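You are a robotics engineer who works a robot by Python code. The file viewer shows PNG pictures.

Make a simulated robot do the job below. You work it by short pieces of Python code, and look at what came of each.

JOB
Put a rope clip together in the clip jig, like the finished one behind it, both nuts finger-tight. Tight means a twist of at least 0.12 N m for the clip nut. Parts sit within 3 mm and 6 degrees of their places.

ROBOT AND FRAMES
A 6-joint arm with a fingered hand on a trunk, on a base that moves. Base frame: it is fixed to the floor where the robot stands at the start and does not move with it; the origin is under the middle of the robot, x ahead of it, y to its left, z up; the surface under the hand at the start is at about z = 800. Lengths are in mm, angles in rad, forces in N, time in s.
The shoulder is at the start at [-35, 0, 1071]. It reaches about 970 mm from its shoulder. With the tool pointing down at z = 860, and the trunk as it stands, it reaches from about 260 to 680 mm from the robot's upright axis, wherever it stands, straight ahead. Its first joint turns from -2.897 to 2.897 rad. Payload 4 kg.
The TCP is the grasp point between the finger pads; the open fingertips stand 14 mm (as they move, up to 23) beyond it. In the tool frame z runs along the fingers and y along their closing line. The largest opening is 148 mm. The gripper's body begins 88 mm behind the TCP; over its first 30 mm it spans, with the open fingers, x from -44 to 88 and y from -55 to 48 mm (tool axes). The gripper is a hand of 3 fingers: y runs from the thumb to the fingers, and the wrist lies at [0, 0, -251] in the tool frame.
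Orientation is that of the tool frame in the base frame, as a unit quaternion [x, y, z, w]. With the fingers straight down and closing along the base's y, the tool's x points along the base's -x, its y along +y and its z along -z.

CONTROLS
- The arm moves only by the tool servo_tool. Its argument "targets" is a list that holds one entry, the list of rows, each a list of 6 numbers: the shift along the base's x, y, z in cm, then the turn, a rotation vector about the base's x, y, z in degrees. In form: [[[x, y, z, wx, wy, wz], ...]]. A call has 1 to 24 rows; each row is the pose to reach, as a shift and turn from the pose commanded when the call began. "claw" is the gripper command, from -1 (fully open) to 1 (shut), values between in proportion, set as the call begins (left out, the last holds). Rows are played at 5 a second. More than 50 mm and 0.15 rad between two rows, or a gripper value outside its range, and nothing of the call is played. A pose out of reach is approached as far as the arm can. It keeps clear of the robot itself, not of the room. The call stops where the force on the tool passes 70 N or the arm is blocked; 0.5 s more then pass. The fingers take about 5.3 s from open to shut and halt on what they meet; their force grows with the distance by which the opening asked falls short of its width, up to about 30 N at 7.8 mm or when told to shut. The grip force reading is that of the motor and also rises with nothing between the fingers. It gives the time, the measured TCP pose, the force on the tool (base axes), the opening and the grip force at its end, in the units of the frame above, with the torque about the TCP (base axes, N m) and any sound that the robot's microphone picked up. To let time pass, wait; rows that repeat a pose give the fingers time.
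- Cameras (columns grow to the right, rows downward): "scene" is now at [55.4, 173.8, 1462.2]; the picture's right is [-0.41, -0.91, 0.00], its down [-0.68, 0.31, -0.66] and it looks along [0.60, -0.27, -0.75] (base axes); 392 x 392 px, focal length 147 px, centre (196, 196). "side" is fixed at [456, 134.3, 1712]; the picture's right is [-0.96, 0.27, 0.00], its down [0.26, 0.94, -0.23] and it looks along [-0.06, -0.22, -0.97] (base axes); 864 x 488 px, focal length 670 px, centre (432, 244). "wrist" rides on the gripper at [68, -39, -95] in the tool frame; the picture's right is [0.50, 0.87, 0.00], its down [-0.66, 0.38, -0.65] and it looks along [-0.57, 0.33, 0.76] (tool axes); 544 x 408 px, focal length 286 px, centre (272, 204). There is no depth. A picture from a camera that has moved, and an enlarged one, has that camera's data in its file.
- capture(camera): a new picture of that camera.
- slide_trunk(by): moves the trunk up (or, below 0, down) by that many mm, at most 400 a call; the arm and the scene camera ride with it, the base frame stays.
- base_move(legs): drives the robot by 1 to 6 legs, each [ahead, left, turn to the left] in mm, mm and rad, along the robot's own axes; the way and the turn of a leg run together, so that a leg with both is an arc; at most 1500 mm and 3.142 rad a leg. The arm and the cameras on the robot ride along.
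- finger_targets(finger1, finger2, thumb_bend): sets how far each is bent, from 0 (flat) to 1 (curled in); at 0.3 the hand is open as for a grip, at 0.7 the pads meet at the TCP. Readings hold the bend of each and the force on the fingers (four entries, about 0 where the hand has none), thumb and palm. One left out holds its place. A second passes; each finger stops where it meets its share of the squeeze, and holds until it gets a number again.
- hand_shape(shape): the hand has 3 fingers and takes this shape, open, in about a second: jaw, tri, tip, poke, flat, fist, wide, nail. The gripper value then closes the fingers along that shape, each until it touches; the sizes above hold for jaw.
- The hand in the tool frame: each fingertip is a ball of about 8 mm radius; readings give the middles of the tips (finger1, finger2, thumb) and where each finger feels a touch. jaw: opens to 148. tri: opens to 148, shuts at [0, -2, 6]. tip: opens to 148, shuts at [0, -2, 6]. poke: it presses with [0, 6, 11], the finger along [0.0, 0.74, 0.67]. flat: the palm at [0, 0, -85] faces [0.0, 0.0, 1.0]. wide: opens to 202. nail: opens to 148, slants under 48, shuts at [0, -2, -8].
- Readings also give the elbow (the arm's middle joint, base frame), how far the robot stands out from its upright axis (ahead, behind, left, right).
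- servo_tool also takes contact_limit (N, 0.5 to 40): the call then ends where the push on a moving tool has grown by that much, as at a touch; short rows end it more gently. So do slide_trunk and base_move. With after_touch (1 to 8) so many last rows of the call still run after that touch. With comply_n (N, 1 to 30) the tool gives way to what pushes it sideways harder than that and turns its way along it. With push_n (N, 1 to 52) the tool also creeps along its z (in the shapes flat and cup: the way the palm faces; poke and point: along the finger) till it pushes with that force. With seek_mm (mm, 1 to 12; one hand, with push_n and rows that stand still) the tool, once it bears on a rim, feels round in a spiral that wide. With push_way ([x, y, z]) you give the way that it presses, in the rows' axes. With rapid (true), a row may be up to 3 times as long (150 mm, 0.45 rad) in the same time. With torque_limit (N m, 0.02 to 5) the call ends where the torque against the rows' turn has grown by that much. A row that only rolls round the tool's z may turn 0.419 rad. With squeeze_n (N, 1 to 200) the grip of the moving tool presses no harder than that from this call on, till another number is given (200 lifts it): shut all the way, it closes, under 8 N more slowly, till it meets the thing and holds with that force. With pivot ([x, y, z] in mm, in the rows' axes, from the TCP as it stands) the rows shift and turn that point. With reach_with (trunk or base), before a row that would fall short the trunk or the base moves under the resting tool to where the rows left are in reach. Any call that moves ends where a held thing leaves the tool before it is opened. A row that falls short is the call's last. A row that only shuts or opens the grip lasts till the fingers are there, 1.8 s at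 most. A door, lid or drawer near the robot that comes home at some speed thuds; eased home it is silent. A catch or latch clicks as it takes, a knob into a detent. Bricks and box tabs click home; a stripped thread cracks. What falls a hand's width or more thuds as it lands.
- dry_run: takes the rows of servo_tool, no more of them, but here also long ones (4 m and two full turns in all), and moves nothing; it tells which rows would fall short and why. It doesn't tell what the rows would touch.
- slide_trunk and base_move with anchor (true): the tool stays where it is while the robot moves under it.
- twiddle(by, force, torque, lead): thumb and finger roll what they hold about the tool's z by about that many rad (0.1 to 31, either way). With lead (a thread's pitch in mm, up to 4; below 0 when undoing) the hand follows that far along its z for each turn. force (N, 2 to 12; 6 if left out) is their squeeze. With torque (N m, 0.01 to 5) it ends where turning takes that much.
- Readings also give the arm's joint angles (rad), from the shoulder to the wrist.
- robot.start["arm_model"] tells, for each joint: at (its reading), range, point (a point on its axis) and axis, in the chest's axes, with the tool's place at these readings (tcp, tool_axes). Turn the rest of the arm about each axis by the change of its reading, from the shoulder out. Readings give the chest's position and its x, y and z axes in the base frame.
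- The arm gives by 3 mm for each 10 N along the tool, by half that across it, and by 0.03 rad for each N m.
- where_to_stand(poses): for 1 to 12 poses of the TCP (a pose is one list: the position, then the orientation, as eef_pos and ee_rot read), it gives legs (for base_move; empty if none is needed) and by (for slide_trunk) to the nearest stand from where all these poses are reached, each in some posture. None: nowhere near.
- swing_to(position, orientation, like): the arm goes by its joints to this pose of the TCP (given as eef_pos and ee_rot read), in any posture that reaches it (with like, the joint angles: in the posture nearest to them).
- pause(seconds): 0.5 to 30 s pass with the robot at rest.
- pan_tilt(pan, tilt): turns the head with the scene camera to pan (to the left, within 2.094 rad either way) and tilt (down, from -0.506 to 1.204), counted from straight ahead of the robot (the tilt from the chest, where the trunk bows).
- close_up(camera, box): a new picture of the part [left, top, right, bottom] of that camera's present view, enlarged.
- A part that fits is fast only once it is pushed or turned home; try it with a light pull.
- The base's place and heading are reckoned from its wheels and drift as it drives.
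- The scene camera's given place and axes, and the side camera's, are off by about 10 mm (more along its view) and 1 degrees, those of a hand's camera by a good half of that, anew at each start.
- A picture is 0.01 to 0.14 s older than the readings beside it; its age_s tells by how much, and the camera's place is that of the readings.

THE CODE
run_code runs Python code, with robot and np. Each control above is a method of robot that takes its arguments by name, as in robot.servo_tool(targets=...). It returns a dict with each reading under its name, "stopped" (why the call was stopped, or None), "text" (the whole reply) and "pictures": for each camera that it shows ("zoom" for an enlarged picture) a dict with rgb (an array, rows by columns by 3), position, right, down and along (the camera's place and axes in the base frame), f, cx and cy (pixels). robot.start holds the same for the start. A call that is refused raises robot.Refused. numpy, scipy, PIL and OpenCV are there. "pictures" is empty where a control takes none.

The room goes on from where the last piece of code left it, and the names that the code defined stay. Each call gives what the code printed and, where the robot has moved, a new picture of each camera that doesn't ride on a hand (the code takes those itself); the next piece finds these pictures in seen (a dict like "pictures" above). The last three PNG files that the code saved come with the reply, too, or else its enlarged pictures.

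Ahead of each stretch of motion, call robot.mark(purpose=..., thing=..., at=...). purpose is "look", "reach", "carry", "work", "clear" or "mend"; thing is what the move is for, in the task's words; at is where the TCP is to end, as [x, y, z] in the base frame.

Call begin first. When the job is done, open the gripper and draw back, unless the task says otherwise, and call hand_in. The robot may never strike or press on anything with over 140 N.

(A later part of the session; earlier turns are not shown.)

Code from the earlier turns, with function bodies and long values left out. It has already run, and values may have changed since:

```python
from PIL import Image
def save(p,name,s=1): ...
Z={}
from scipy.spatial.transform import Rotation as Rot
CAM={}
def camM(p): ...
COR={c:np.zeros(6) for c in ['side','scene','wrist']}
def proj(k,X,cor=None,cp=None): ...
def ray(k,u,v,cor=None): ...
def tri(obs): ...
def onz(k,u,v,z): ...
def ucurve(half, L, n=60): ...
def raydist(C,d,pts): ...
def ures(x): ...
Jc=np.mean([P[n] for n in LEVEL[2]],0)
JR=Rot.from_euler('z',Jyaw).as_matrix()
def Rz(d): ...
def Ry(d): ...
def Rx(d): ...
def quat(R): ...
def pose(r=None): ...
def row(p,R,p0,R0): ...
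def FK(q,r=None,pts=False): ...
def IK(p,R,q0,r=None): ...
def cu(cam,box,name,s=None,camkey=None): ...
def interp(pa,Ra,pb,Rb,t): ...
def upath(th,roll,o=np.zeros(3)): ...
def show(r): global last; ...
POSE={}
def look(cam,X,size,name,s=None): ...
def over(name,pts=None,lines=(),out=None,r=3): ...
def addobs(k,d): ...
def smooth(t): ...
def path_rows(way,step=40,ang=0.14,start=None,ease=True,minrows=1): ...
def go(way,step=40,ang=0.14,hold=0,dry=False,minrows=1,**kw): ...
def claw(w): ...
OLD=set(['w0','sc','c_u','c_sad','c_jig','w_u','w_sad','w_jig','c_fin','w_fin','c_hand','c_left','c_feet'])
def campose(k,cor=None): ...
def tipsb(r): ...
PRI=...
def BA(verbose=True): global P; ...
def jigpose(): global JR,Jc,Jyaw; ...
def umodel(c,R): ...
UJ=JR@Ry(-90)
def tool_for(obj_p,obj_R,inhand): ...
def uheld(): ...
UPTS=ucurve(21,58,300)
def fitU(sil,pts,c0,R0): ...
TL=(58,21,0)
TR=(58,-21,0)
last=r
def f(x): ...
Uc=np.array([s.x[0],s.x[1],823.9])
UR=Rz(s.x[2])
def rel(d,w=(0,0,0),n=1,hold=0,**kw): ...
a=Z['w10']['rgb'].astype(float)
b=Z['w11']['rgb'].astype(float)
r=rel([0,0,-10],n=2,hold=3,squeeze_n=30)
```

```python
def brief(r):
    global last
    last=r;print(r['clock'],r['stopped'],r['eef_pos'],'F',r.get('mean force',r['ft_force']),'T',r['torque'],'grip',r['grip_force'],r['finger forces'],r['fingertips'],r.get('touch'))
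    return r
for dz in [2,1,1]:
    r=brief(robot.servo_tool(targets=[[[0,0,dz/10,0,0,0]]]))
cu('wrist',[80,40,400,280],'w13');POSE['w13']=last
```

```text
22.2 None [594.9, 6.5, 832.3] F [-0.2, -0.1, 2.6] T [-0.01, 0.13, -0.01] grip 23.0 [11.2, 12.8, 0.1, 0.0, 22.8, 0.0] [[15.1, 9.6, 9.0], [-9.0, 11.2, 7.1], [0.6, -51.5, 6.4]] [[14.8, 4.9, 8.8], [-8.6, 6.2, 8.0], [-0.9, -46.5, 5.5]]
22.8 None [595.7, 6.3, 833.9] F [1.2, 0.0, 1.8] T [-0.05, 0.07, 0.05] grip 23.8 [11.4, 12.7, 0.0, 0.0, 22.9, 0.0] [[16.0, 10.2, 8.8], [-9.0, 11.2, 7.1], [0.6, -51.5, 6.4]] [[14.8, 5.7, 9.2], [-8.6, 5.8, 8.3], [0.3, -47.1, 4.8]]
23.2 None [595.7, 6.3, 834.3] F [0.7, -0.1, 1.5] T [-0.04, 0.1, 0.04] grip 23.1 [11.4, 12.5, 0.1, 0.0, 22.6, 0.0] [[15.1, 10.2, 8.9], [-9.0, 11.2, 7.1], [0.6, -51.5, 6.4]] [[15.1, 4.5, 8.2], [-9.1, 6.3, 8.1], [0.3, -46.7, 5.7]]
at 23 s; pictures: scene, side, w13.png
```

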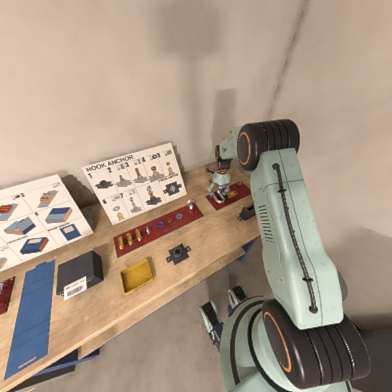

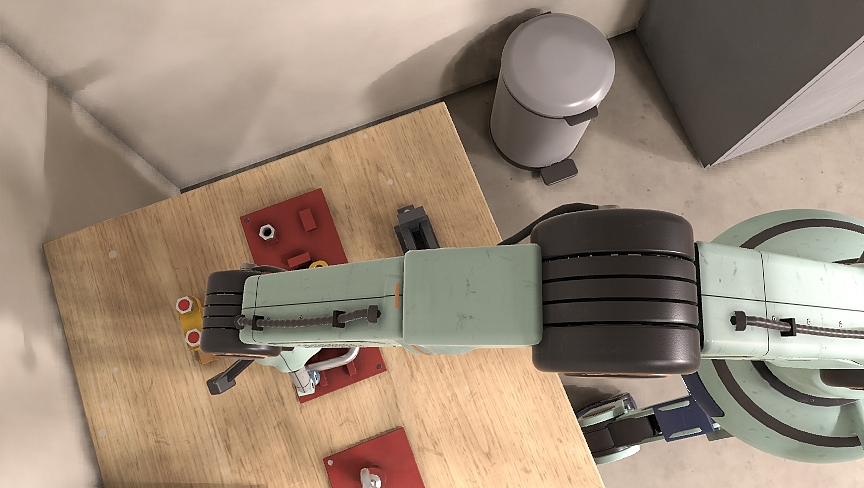

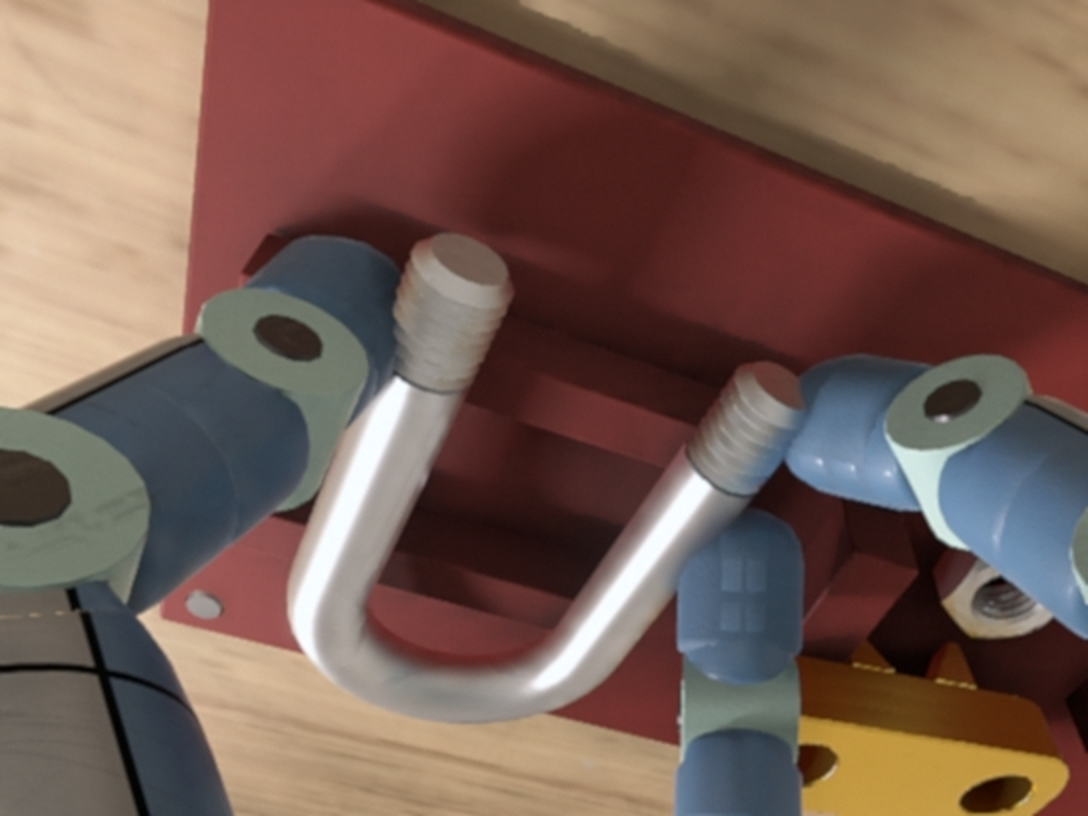

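```python
robot.mark(purpose='carry',thing='U-bolt',at=[414,-92,900])
r=brief(robot.servo_tool(targets=[[[0,0,.5,0,0,0],[0,0,1.0,0,0,0],[0,0,1.5,0,0,0]]],squeeze_n=30))
cu('wrist',[80,40,400,280],'w14');POSE['w14']=last
if r['grip_force']>15:
    r=brief(robot.servo_tool(targets=[[[0,0,.2,0,0,0],[0,0,.4,0,0,0]]]))
cu('wrist',[80,40,400,280],'w15');POSE['w15']=last
a=Z['w14']['rgb'].astype(float);b=Z['w15']['rgb'].astype(float)
Image.fromarray(np.uint8((a+b)/2)).resize((1088,816),Image.LANCZOS).save('blend.png')
look('scene',[590,40,840],150,'c15')
```

```text
24.2 None [593.4, 7.8, 848.1] F [-0.1, -1.0, -1.8] T [-0.04, -0.03, 0.0] grip 22.6 [12.6, 10.5, 0.0, 0.1, 22.2, 0.1] [[15.1, 10.2, 8.9], [-10.0, 10.5, 8.6], [0.6, -51.5, 6.4]] [[15.6, 4.5, 8.4], [-9.3, 5.0, 13.2], [-0.3, -47.1, 4.7]]
25.0 None [594.5, 7.8, 851.4] F [-0.5, -0.3, -1.1] T [-0.08, -0.03, 0.01] grip 22.4 [12.6, 10.5, 0.1, 0.0, 22.2, 0.0] [[15.1, 10.2, 8.9], [-10.0, 10.5, 8.6], [0.6, -51.5, 6.4]] [[14.6, 4.7, 7.7], [-10.2, 5.1, 13.1], [0.1, -47.4, 5.2]]
at 25 s; pictures: scene, side, w15.png, blend.png, c15.png
```

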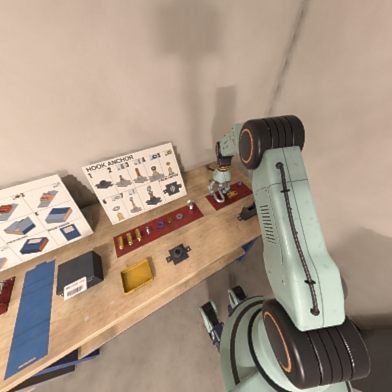

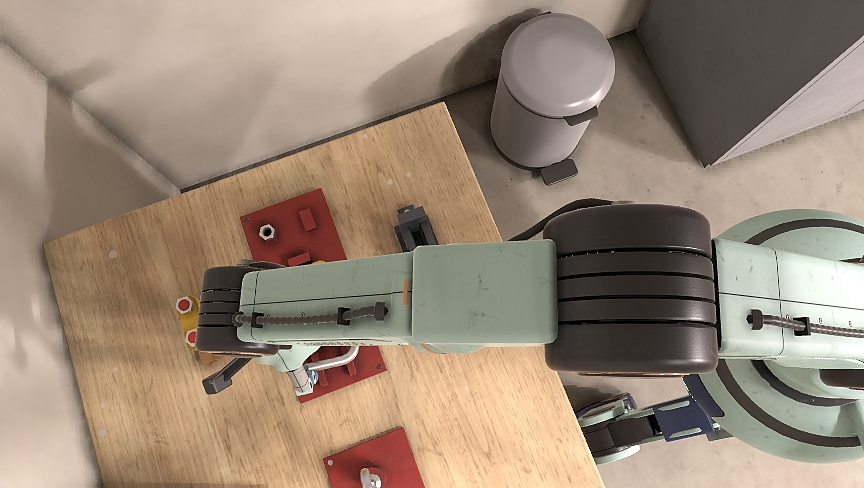

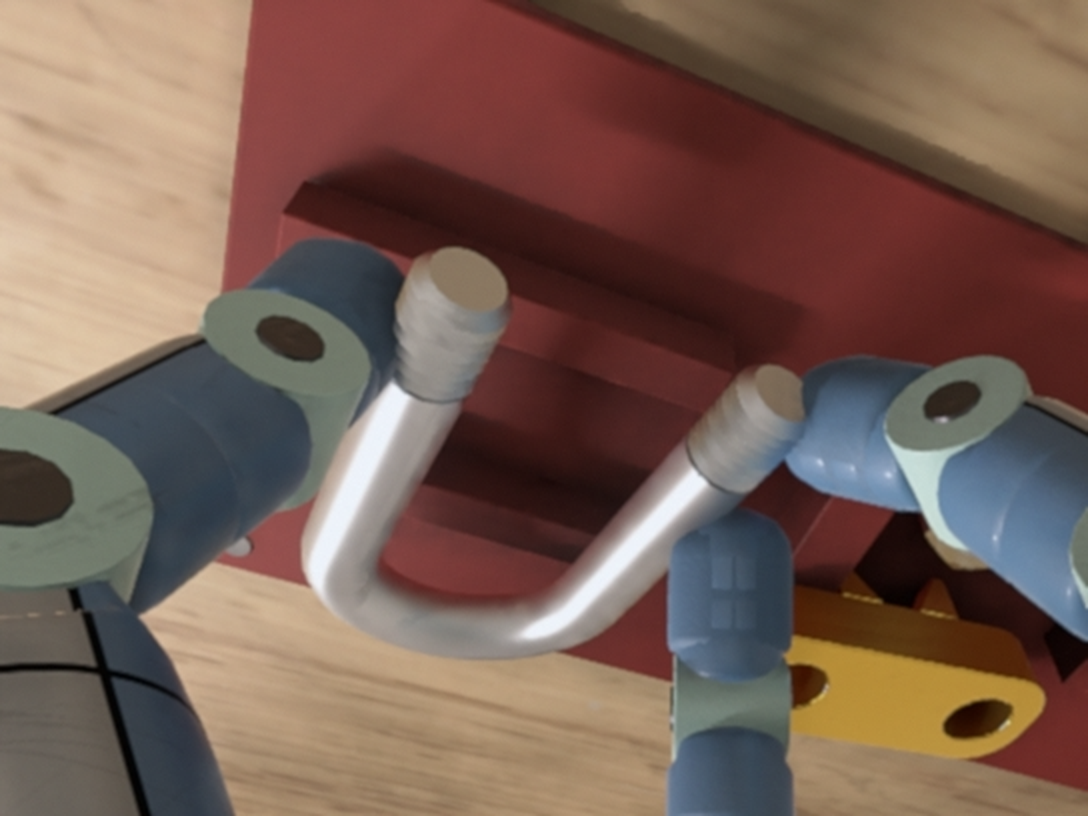

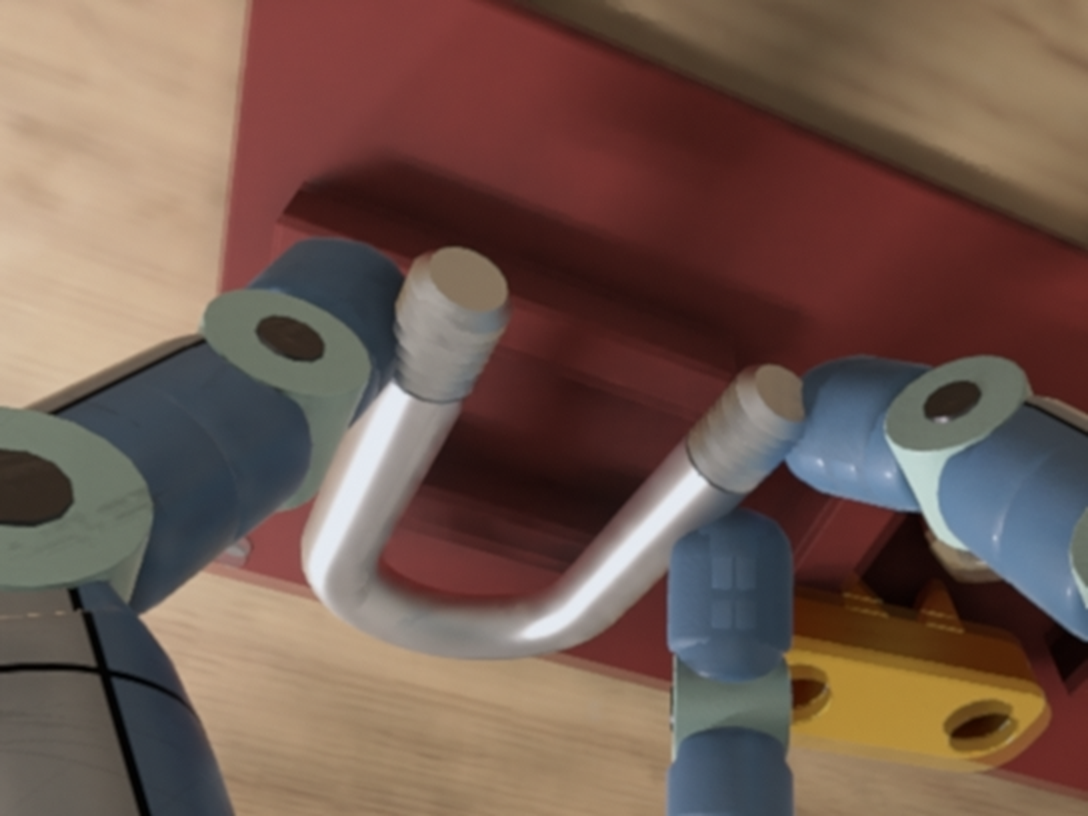

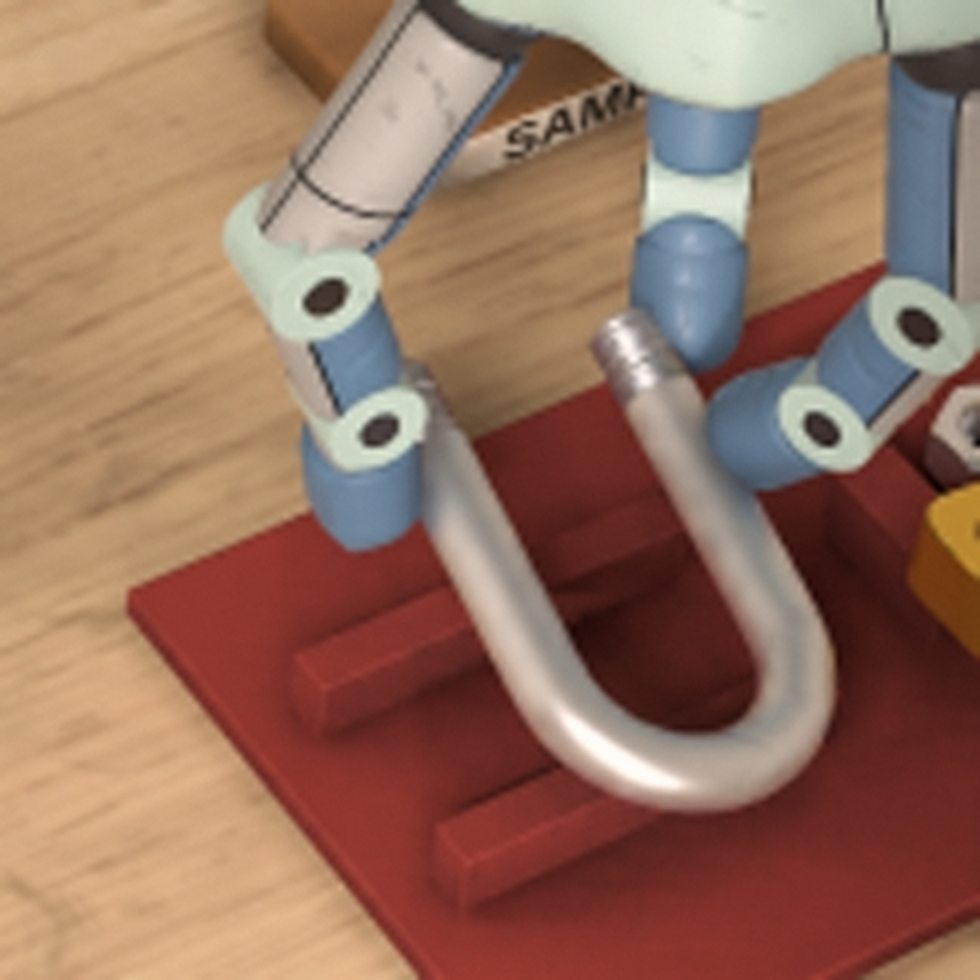

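```python
sil={'c15':[(425,520),(475,622),(530,725),(600,785),(690,812),(770,792),(822,735),(832,660),(775,525),(690,380),(455,425),(520,555),(580,672),(630,720),(690,735),(745,712),(757,660),(695,530),(630,405)],
'w15':[(345,440),(305,535),(312,588),(375,638),(480,660),(570,648),(620,620),(665,575),(460,405),(420,487),(380,565),(410,587),(480,597),(550,585),(620,513),(683,442)]}
c,Rr=fitU(sil,[('w15',468,280,TL),('w15',778,393,TR)],Uc+[0,-9,10],UR@Ry(-14))
print(c,Rot.from_matrix(Rr).as_euler('ZYX',degrees=True));print('tips in U',(tipsb(last)-c)@Rr)
c2,Rr2=fitU({'w15':sil['w15']},[('w15',468,280,TL),('w15',778,393,TR)],c,Rr)
print(c2,Rot.from_matrix(Rr2).as_euler('ZYX',degrees=True));print('tips in U',(tipsb(last)-c2)@Rr2)
p,R=pose();Ut=(R.T@(c-p),R.T@Rr)
ph,Rh=tool_for(np.array([*Jc[:2],874+27]),UJ,Ut);print(ph,Rh[:,2])
def carry_pose(t):
    # turn early, travel late
    a=smooth(min(1,t/0.85));b=smooth(np.clip((t-0.2)/0.8,0,1))
    R_=interp(p,R,ph,Rh,a)[1];xy=p[:2]+(ph[:2]-p[:2])*b
    z=p[2]+(ph[2]+14-p[2])*smooth(min(1,t/0.7))-14*smooth(np.clip((t-0.82)/0.18,0,1))
    return np.r_[xy,z],R_
W=[carry_pose(t) for t in np.linspace(0,1,23)[1:]]
for a_,b_ in W:
    X=UPTS@(b_@Ut[1]).T+a_+b_@Ut[0];print(a_,X[X[:,2].argmin()]-[0,0,6])
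rows=[row(a_,b_,p,R) for a_,b_ in W]
print(robot.dry_run(targets=[rows])['text'])
```

```text
rms 0.6134739771249925
[555.28  29.8  834.08] [ -1.25 -13.18   8.71]
tips in U [[ 54.63 -32.12   0.33]
 [ 30.47 -30.74   6.99]
 [ 42.72  30.04  -3.86]]
rms 0.3545176996755847
[553.87  29.82 832.66] [ -1.37 -12.49   8.38]
tips in U [[ 56.43 -31.75   1.83]
 [ 32.19 -30.5    8.21]
 [ 44.33  30.39  -2.11]]
[409.35 -90.01 943.6 ] [ 0.96 -0.06 -0.26]
[594.5    7.8  852.69] [538.27  19.3  823.03]
[594.5    7.8  856.31] [538.51  20.26 824.87]
[594.5    7.8  861.92] [539.17  21.65 827.68]
[594.5    7.8  869.17] [540.56  23.07 831.33]
[593.87   7.47 877.71] [542.19  23.98 835.67]
[590.19   5.52 887.2 ] [541.66  23.06 840.63]
[583.57   2.03 897.28] [539.01  20.57 846.1 ]
[574.43  -2.8  907.6 ] [534.67  16.29 851.99]
[563.17  -8.75 917.82] [528.84  10.87 858.18]
[550.19 -15.61 927.58] [521.8    4.29 864.5 ]
[535.92 -23.15 936.54] [513.69  -2.99 870.7 ]
[520.74 -31.16 944.35] [504.7  -10.77 876.48]
[505.08 -39.44 950.66] [495.01 -19.02 881.47]
[489.34 -47.76 955.12] [484.73 -27.1  885.23]
[473.92 -55.9  957.38] [474.11 -35.2  887.27]
[459.23 -63.66 957.6 ] [463.33 -42.89 887.56]
[445.69 -70.81 957.6 ] [452.66 -50.16 887.78]
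[433.69 -77.15 957.6 ] [442.31 -56.57 887.96]
[423.65 -82.45 955.53] [432.6  -61.66 885.93]
[415.98 -86.51 950.7 ] [424.93 -65.72 881.11]
[411.07 -89.1  945.82] [420.02 -68.31 876.23]
[409.35 -90.01 943.6 ] [418.3  -69.22 874.  ]
every row is in reach
fingertips at the last pose, as now bent (base frame): [[421.0, -102.0, 957.0], [414.0, -101.0, 933.0], [420.0, -39.0, 944.0]]
at 25 s; pictures: scene, side
```

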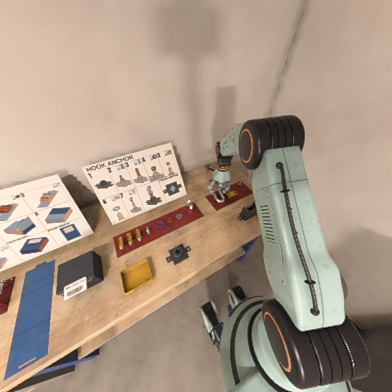

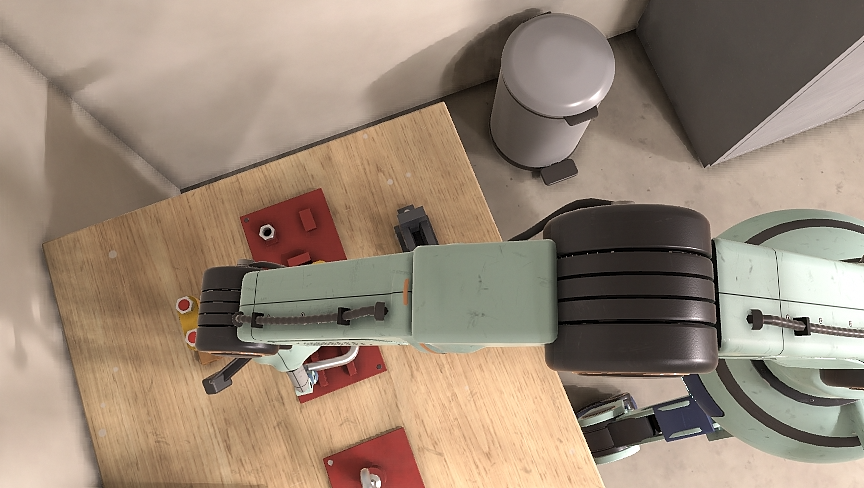

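```python
r=brief(robot.servo_tool(targets=[rows],squeeze_n=30));print(r['joint angles'])
cu('wrist',[80,40,460,325],'w16');POSE['w16']=last;over('w16',{n:P[n] for n in P if n[0] in 'jwb'},[umodel(*uheld())])
look('side',[418,-69,880],200,'s16');over('s16',{},[umodel(*uheld())])
look('scene',[418,-69,890],200,'c16');over('c16',{},[umodel(*uheld())])
```

```text
29.7 None [411.2, -90.2, 945.3] F [-0.3, -0.9, -2.4] T [-0.01, -0.02, 0.01] grip 22.7 [12.7, 10.1, 0.0, 0.0, 22.2, 0.1] [[15.1, 10.2, 8.9], [-10.0, 10.5, 8.6], [0.1, -51.5, 6.4]] [[14.9, 4.6, 8.0], [-10.3, 5.0, 12.9], [0.2, -46.9, 5.3]]
[1.035, 0.524, 0.0, 2.517, 2.155, 1.417, -1.449]
at 30 s; pictures: scene, side, w16.png, s16.png, c16.png
```

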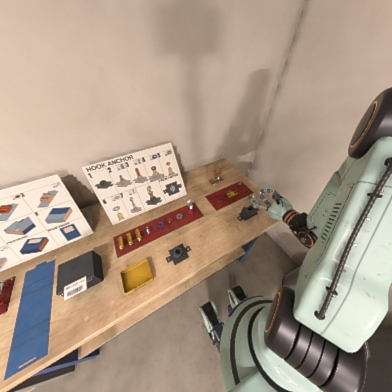

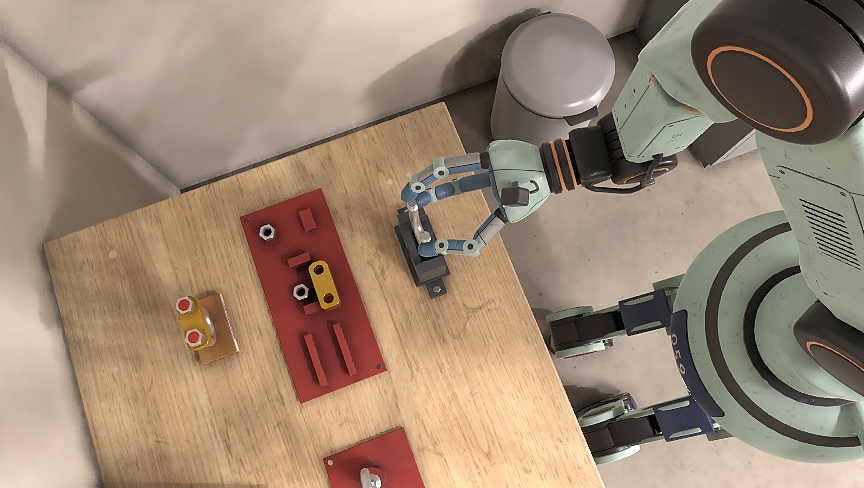

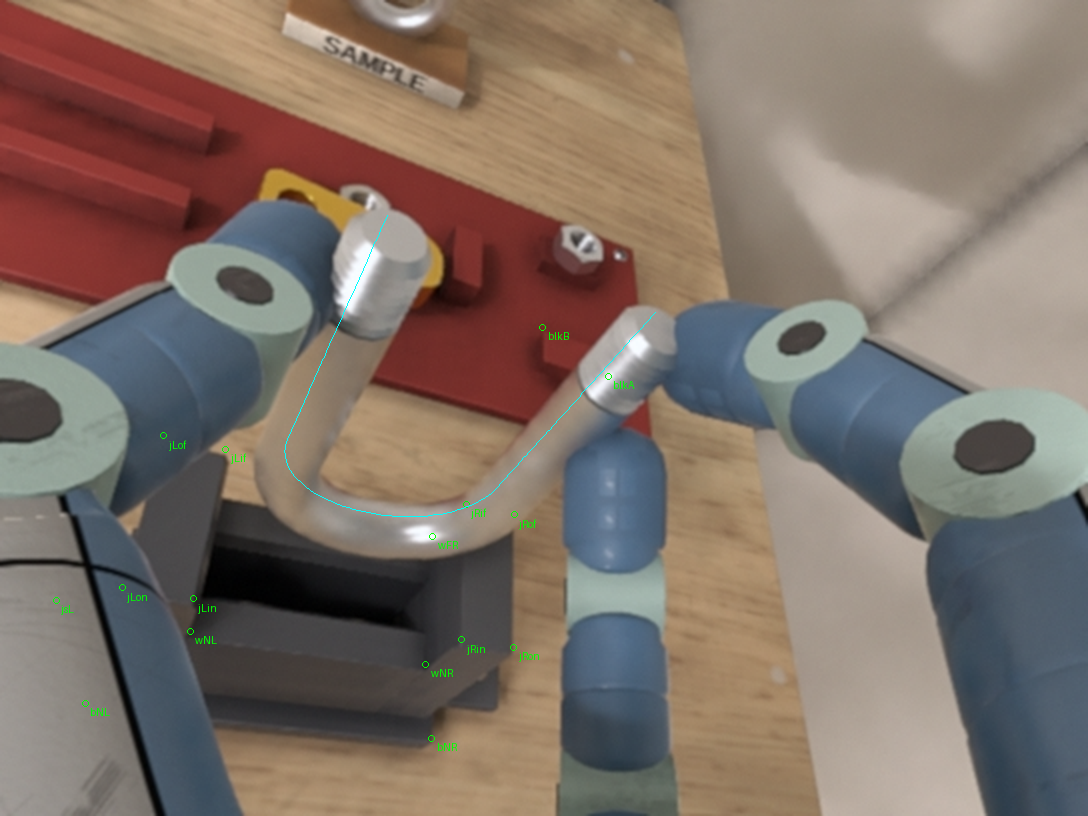

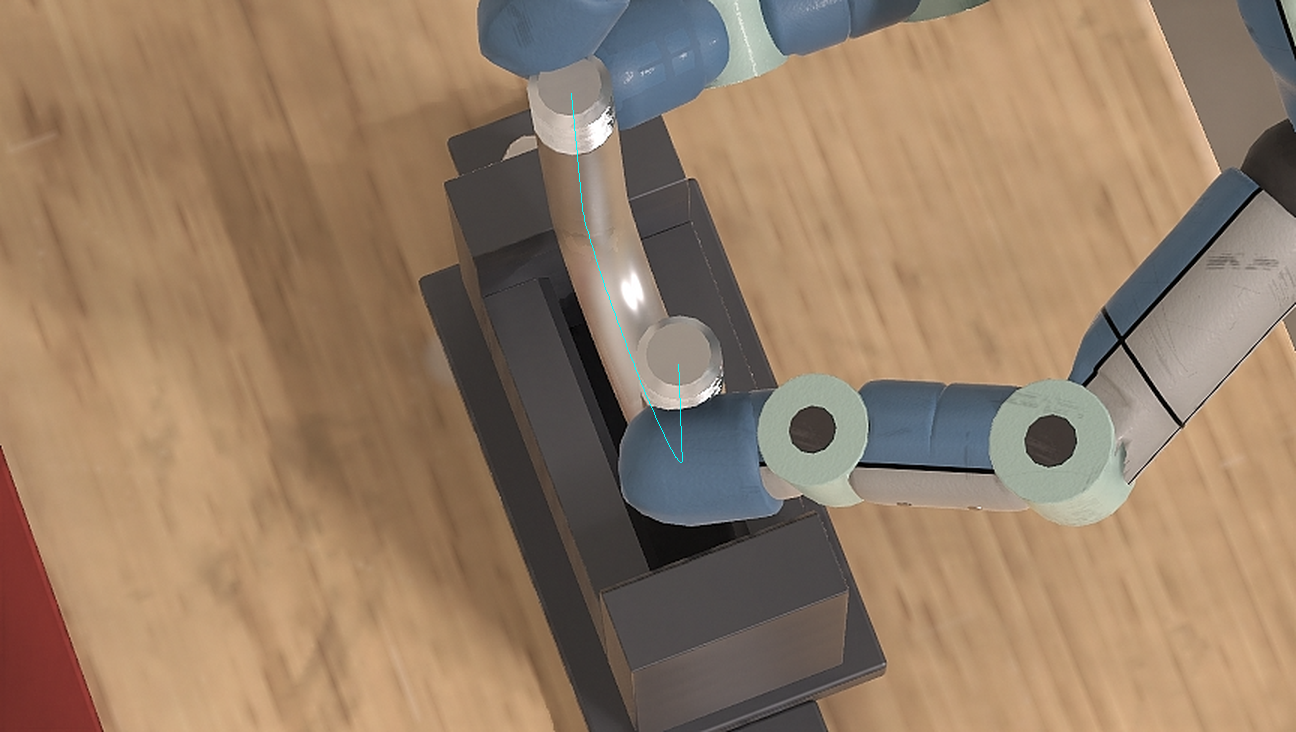

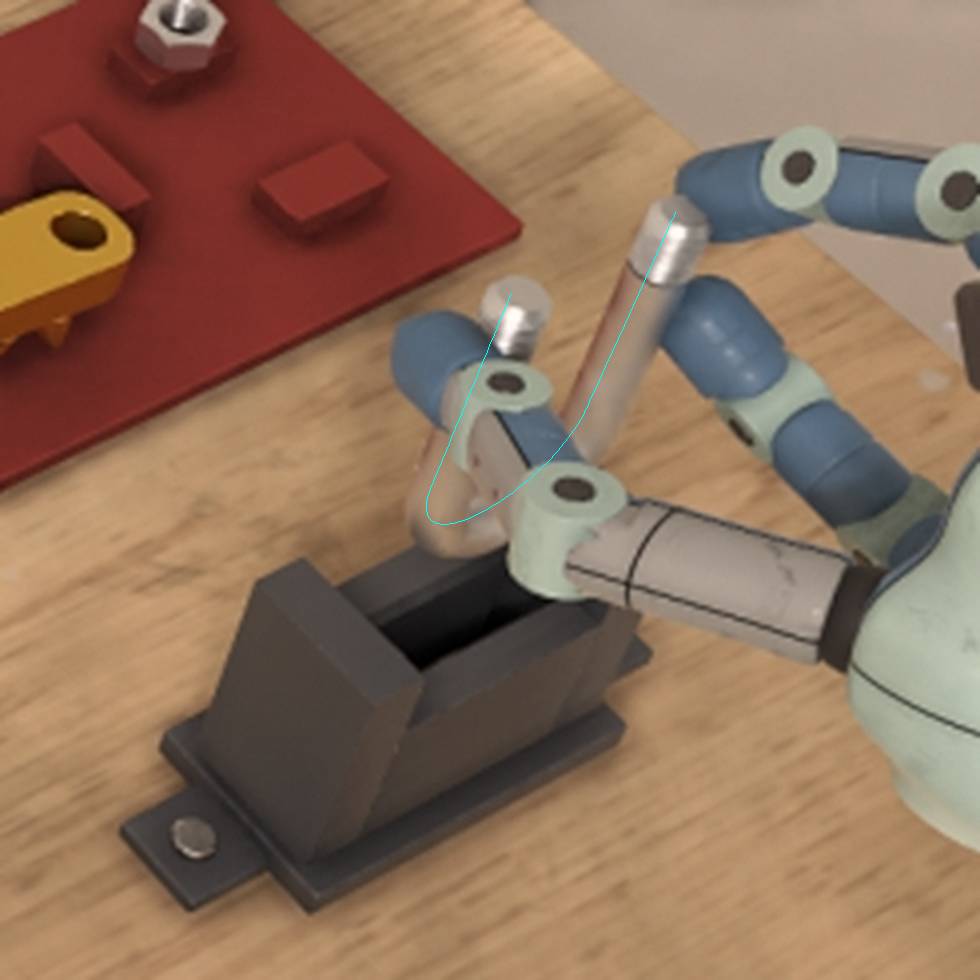

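```python
cu('wrist',[120,180,290,308],'w17');POSE['w17']=last
cu('wrist',[130,30,340,188],'w17b');POSE['w17b']=last
save(Z['s16'],'s16.png',1.5)
```

```text
at 30 s; pictures: w17.png, w17b.png, s16.png
```

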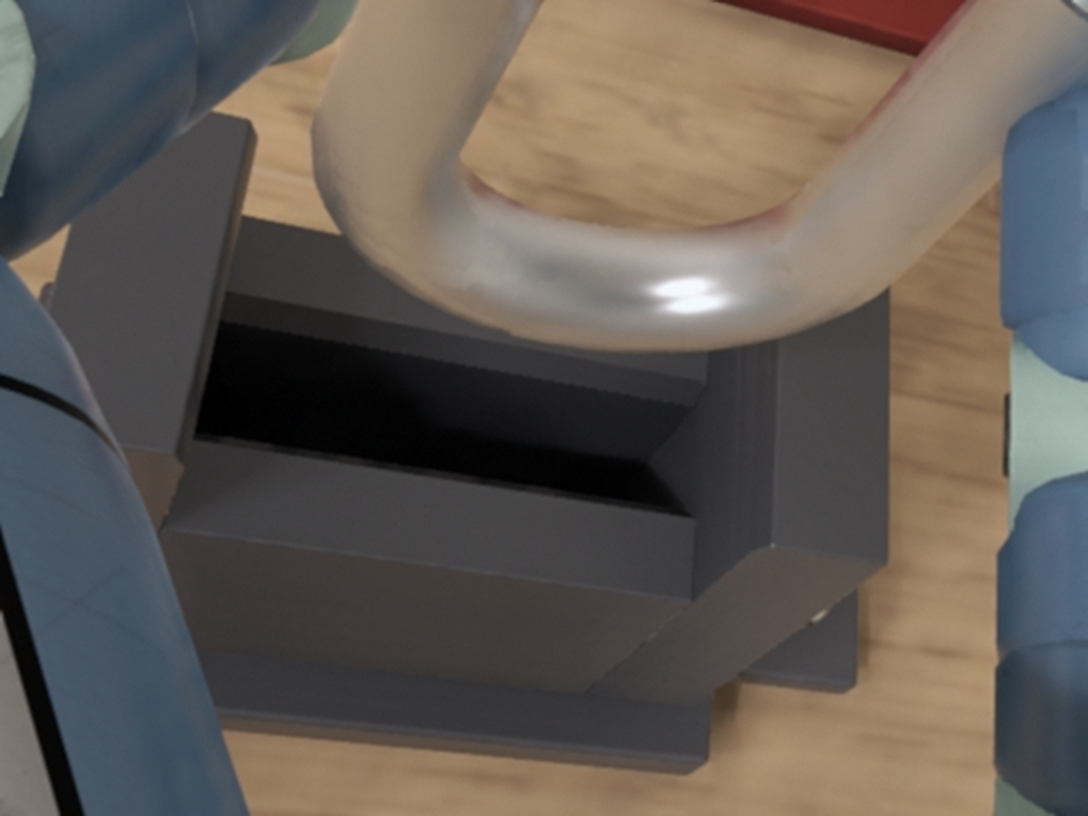

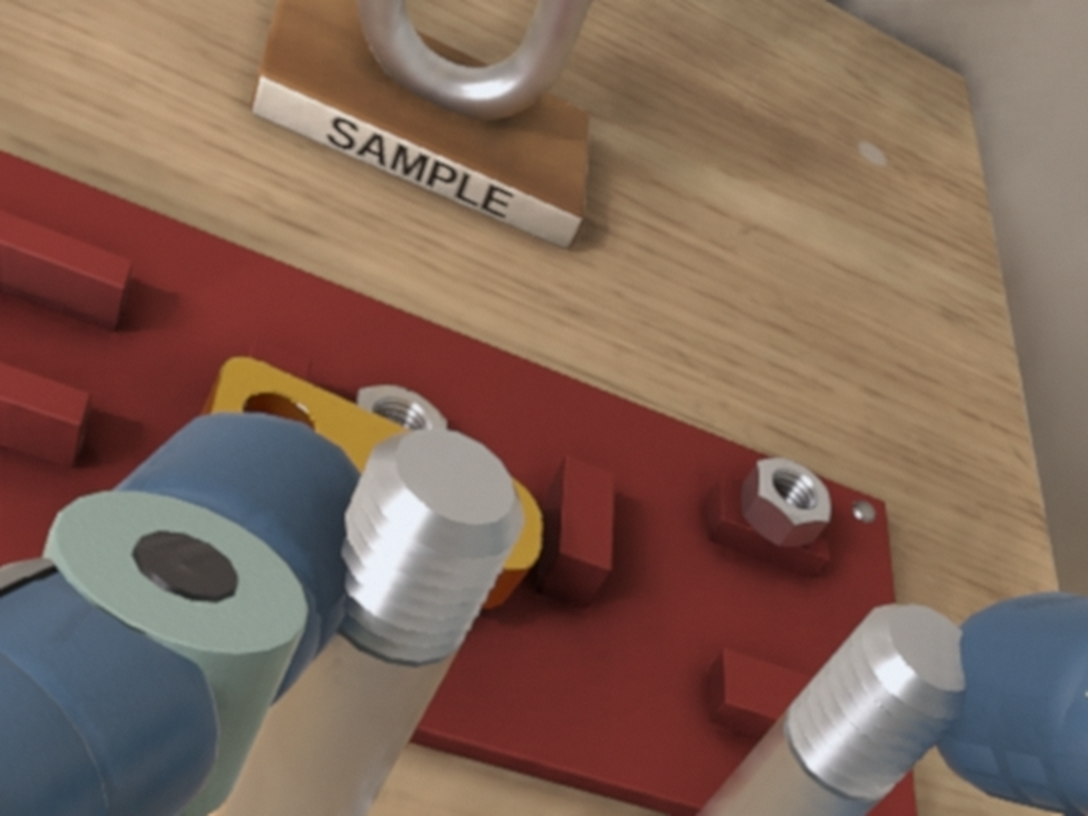

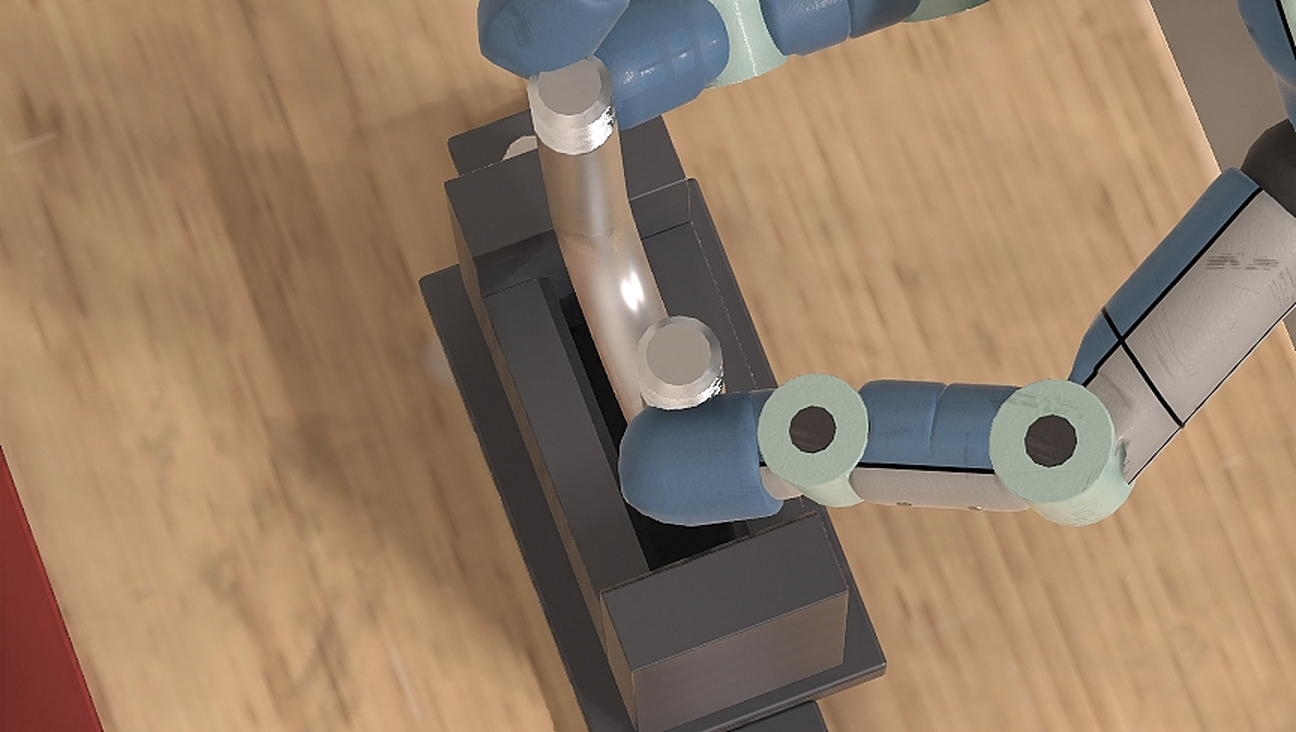

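```python
GRP={}
def group(g,keys):
    COR.setdefault(g,np.zeros(6));PRI[g]=np.r_[[0.8]*3,[0.002]*3]
    for k in keys: GRP[k]=g
def campose(k,cor=None):
    cor=COR if cor is None else cor
    p=Z[k]
    if '_M' not in p: p['_M']=camM(p)
    M=p['_M'];d=cor[CAM[k]]
    C,M=p['position']+M@d[:3], M@Rot.from_rotvec(d[3:]).as_matrix()
    if k in GRP:
        e=cor[GRP[k]];C=C+e[:3];M=Rot.from_rotvec(e[3:]).as_matrix()@M
    if k in OLD:
        e=cor['drift'];D=Rot.from_rotvec(e[3:]).as_matrix();C=D@C+e[:3];M=D@M
    return C,M
group('g0',['w0','w_u','w_sad','w_jig','w_fin']);group('g1',['w1','w1_u']);group('g3',['w2_tips','w3','w3_u','w3_j']);group('g17',['w16','w17','w17b'])
addobs('w17',dict(jLif=(249,119),jLin=(177,457),wNL=(163,528),jRin=(772,546),jRon=(888,562),wNR=(693,599),bNR=(709,760)))
addobs('w17b',dict(sbL=(261,75),sbR=(582,219),sbLb=(252,112),n1=(794,488),msB=(864,510),mFR=(886,501),restR1=(611,571),restR2=(613,474),restR3=(564,455),blkB=(724,648),rFR40=(131,262),rFR31=(123,290),rNR0=(90,393),railN=(80,428),u17L=(456,477),u17R=(930,649)))
addobs('s16',dict(u17L=(678,355),u17R=(571,86)))
addobs('c16',dict(u17L=(518,296),jLif=(303,558),jLof=(256,583),jLon=(375,705),jLin=(422,678),jsL=(195,836),hR=(77,229)))
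import time;t=time.time();BA(False);print(time.time()-t);jigpose();UJ=JR@Ry(-90)
sil={'w17':[(335,60),(312,150),(345,238),(450,313),(560,345),(680,351),(800,332),(890,288),(985,193),(530,25),(462,158),(520,203),(630,228),(740,221),(800,190),(900,80)],
's16':[(541,165),(556,235),(590,330),(622,410),(622,150),(630,210),(645,262),(662,308)]}
c,Rr=fitU(sil,[('w17b',456,477,TL),('w17b',930,649,TR),('s16',678,355,TL),('s16',571,86,TR)],*uheld())
print('U centre in jig',(c-Jc)@JR,'rot err',Rot.from_matrix(Rr@UJ.T).as_rotvec(degrees=True)@JR)
print('tips in U',(tipsb(last)-c)@Rr, P['u17L'],P['u17R'])
```

```text
jLif [  0. -11.]; jLin [  0. -17.]; wNL [  8. -15.]; jRin [  3. -14.]; jRon [  3. -13.]; wNR [  2. -12.]; bNR [-1. -8.]; 
sbL [-5. -7.]; sbR [-5. -8.]; sbLb [ -4. -10.]; n1 [-1. -5.]; msB [-1. -7.]; mFR [-4. -5.]; restR1 [ -3. -10.]; restR2 [-2. -9.]; restR3 [-0. -8.]; blkB [-2. -6.]; rFR40 [-3. -9.]; rFR31 [ -3. -11.]; rNR0 [-4. -8.]; railN [ -3. -12.]; 

jLif [-0. -1.]; jLof [-0. -2.]; jLon [-2. -2.]; jLin [-1. -1.]; jsL [-1. -1.]; hR [3. 1.]; 
cost 75.52301905313796 531 sd pt [0.49 0.5  0.8 ]
side [-3.04 -0.54  9.31] [-0.01 -0.03 -0.16] sd [2.45 1.78 3.29]
scene [-4.67  8.3   3.23] [ 0.26 -0.98  0.38] sd [1.67 1.48 3.08]
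wrist [-8.46  2.76 -7.02] [0.17 0.13 0.35] sd [0.58 0.62 1.05]
drift [-0.27 -4.31  0.04] [-0.   -0.    0.06] sd [0.65 1.04 0.28]
g0 [ 0.52 -0.35  0.76] [ 0.01 -0.02 -0.04] sd [0.64 0.66 0.64]
g1 [ 0.07  0.65 -0.78] [0.03 0.02 0.13] sd [0.6  0.68 0.6 ]
g3 [ 0.08 -0.01 -0.01] [-0.02  0.   -0.04] sd [0.71 0.61 0.63]
g17 [-0.01  0.49  0.41] [ 0.04 -0.03  0.01] sd [0.66 0.67 0.63]
6.658482313156128
jig [417.72 -68.86 866.78] 5.602159882629727
rms 0.1579458087515322
U centre in jig [ 0.21 -1.22 34.72] rot err [0.59 0.69 0.2 ]
tips in U [[ 56.1  -31.23  -1.11]
 [ 31.87 -30.02   5.35]
 [ 43.27  30.86  -5.33]] [416.71 -49.72 959.76] [420.89 -91.37 959.31]
at 30 s; pictures: none, as the robot has not moved
```

```python
p,R=pose();Ut=(R.T@(c-p),R.T@Rr)
w1=tool_for(np.array([*Jc[:2],885]),UJ,Ut);w2=tool_for(np.array([*Jc[:2],850]),UJ,Ut)
r=go([w1,w2],step=6,contact_limit=3,squeeze_n=30);print(r['text'][:300])
print('U centre in jig',(uheld()[0]-Jc)@JR)
cu('wrist',[80,40,460,325],'w18');POSE['w18']=last;over('w18',{},[umodel(*uheld())])
look('side',[418,-69,880],200,'s18');over('s18',{},[umodel(*uheld())])
look('scene',[418,-69,870],170,'c18');over('c18',{},[umodel(*uheld())])
```

```text
{'stopped': None, 'clock': 32.3, 'eef_pos': [406.8, -88.8, 894.1], 'ee_rot': [0.789, -0.034, 0.613, 0.016], 'ft_force': [0.0, 0.6, 0.7], 'torque': [-0.03, 0.03, -0.01], 'gripper_width': 49.0, 'grip_force': 23.2, 'bend': [0.63, 0.66, 0.48], 'finger forces': [12.6, 10.9, 0.0, 0.0, 22.3, 0.0], 'fingertips': [[15.1, 10.2, 8.9], [-9.6, 9.0, 7.7], [0.1, -51.5, 6.4]], 'joint angles': [1.009, 0.719, 0.0, 2.48, 2.208, 1.524, -1.587]}
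clock: 32.3
eef_pos: [406.8, -88.8, 894.1]
ee_rot: [0.789, -0.034, 0.613, 0.016]
ft_force: [0.0, 0.6, 0.7]
torque: [-0.03, 0.03, -0.01]
gripper_width: 49.0
grip_force: 23.2
shape: fingers
bend: [0.63, 0.66, 0.48]
finger forces: [12.6, 10.9, 0.0, 0.0, 22.3, 0.0]
fingertips: [[15.1, 10.2, 8.9], [-9.6,
U centre in jig [ -3.27   0.03 -16.57]
at 32 s; pictures: scene, side, w18.png, s18.png, c18.png
```

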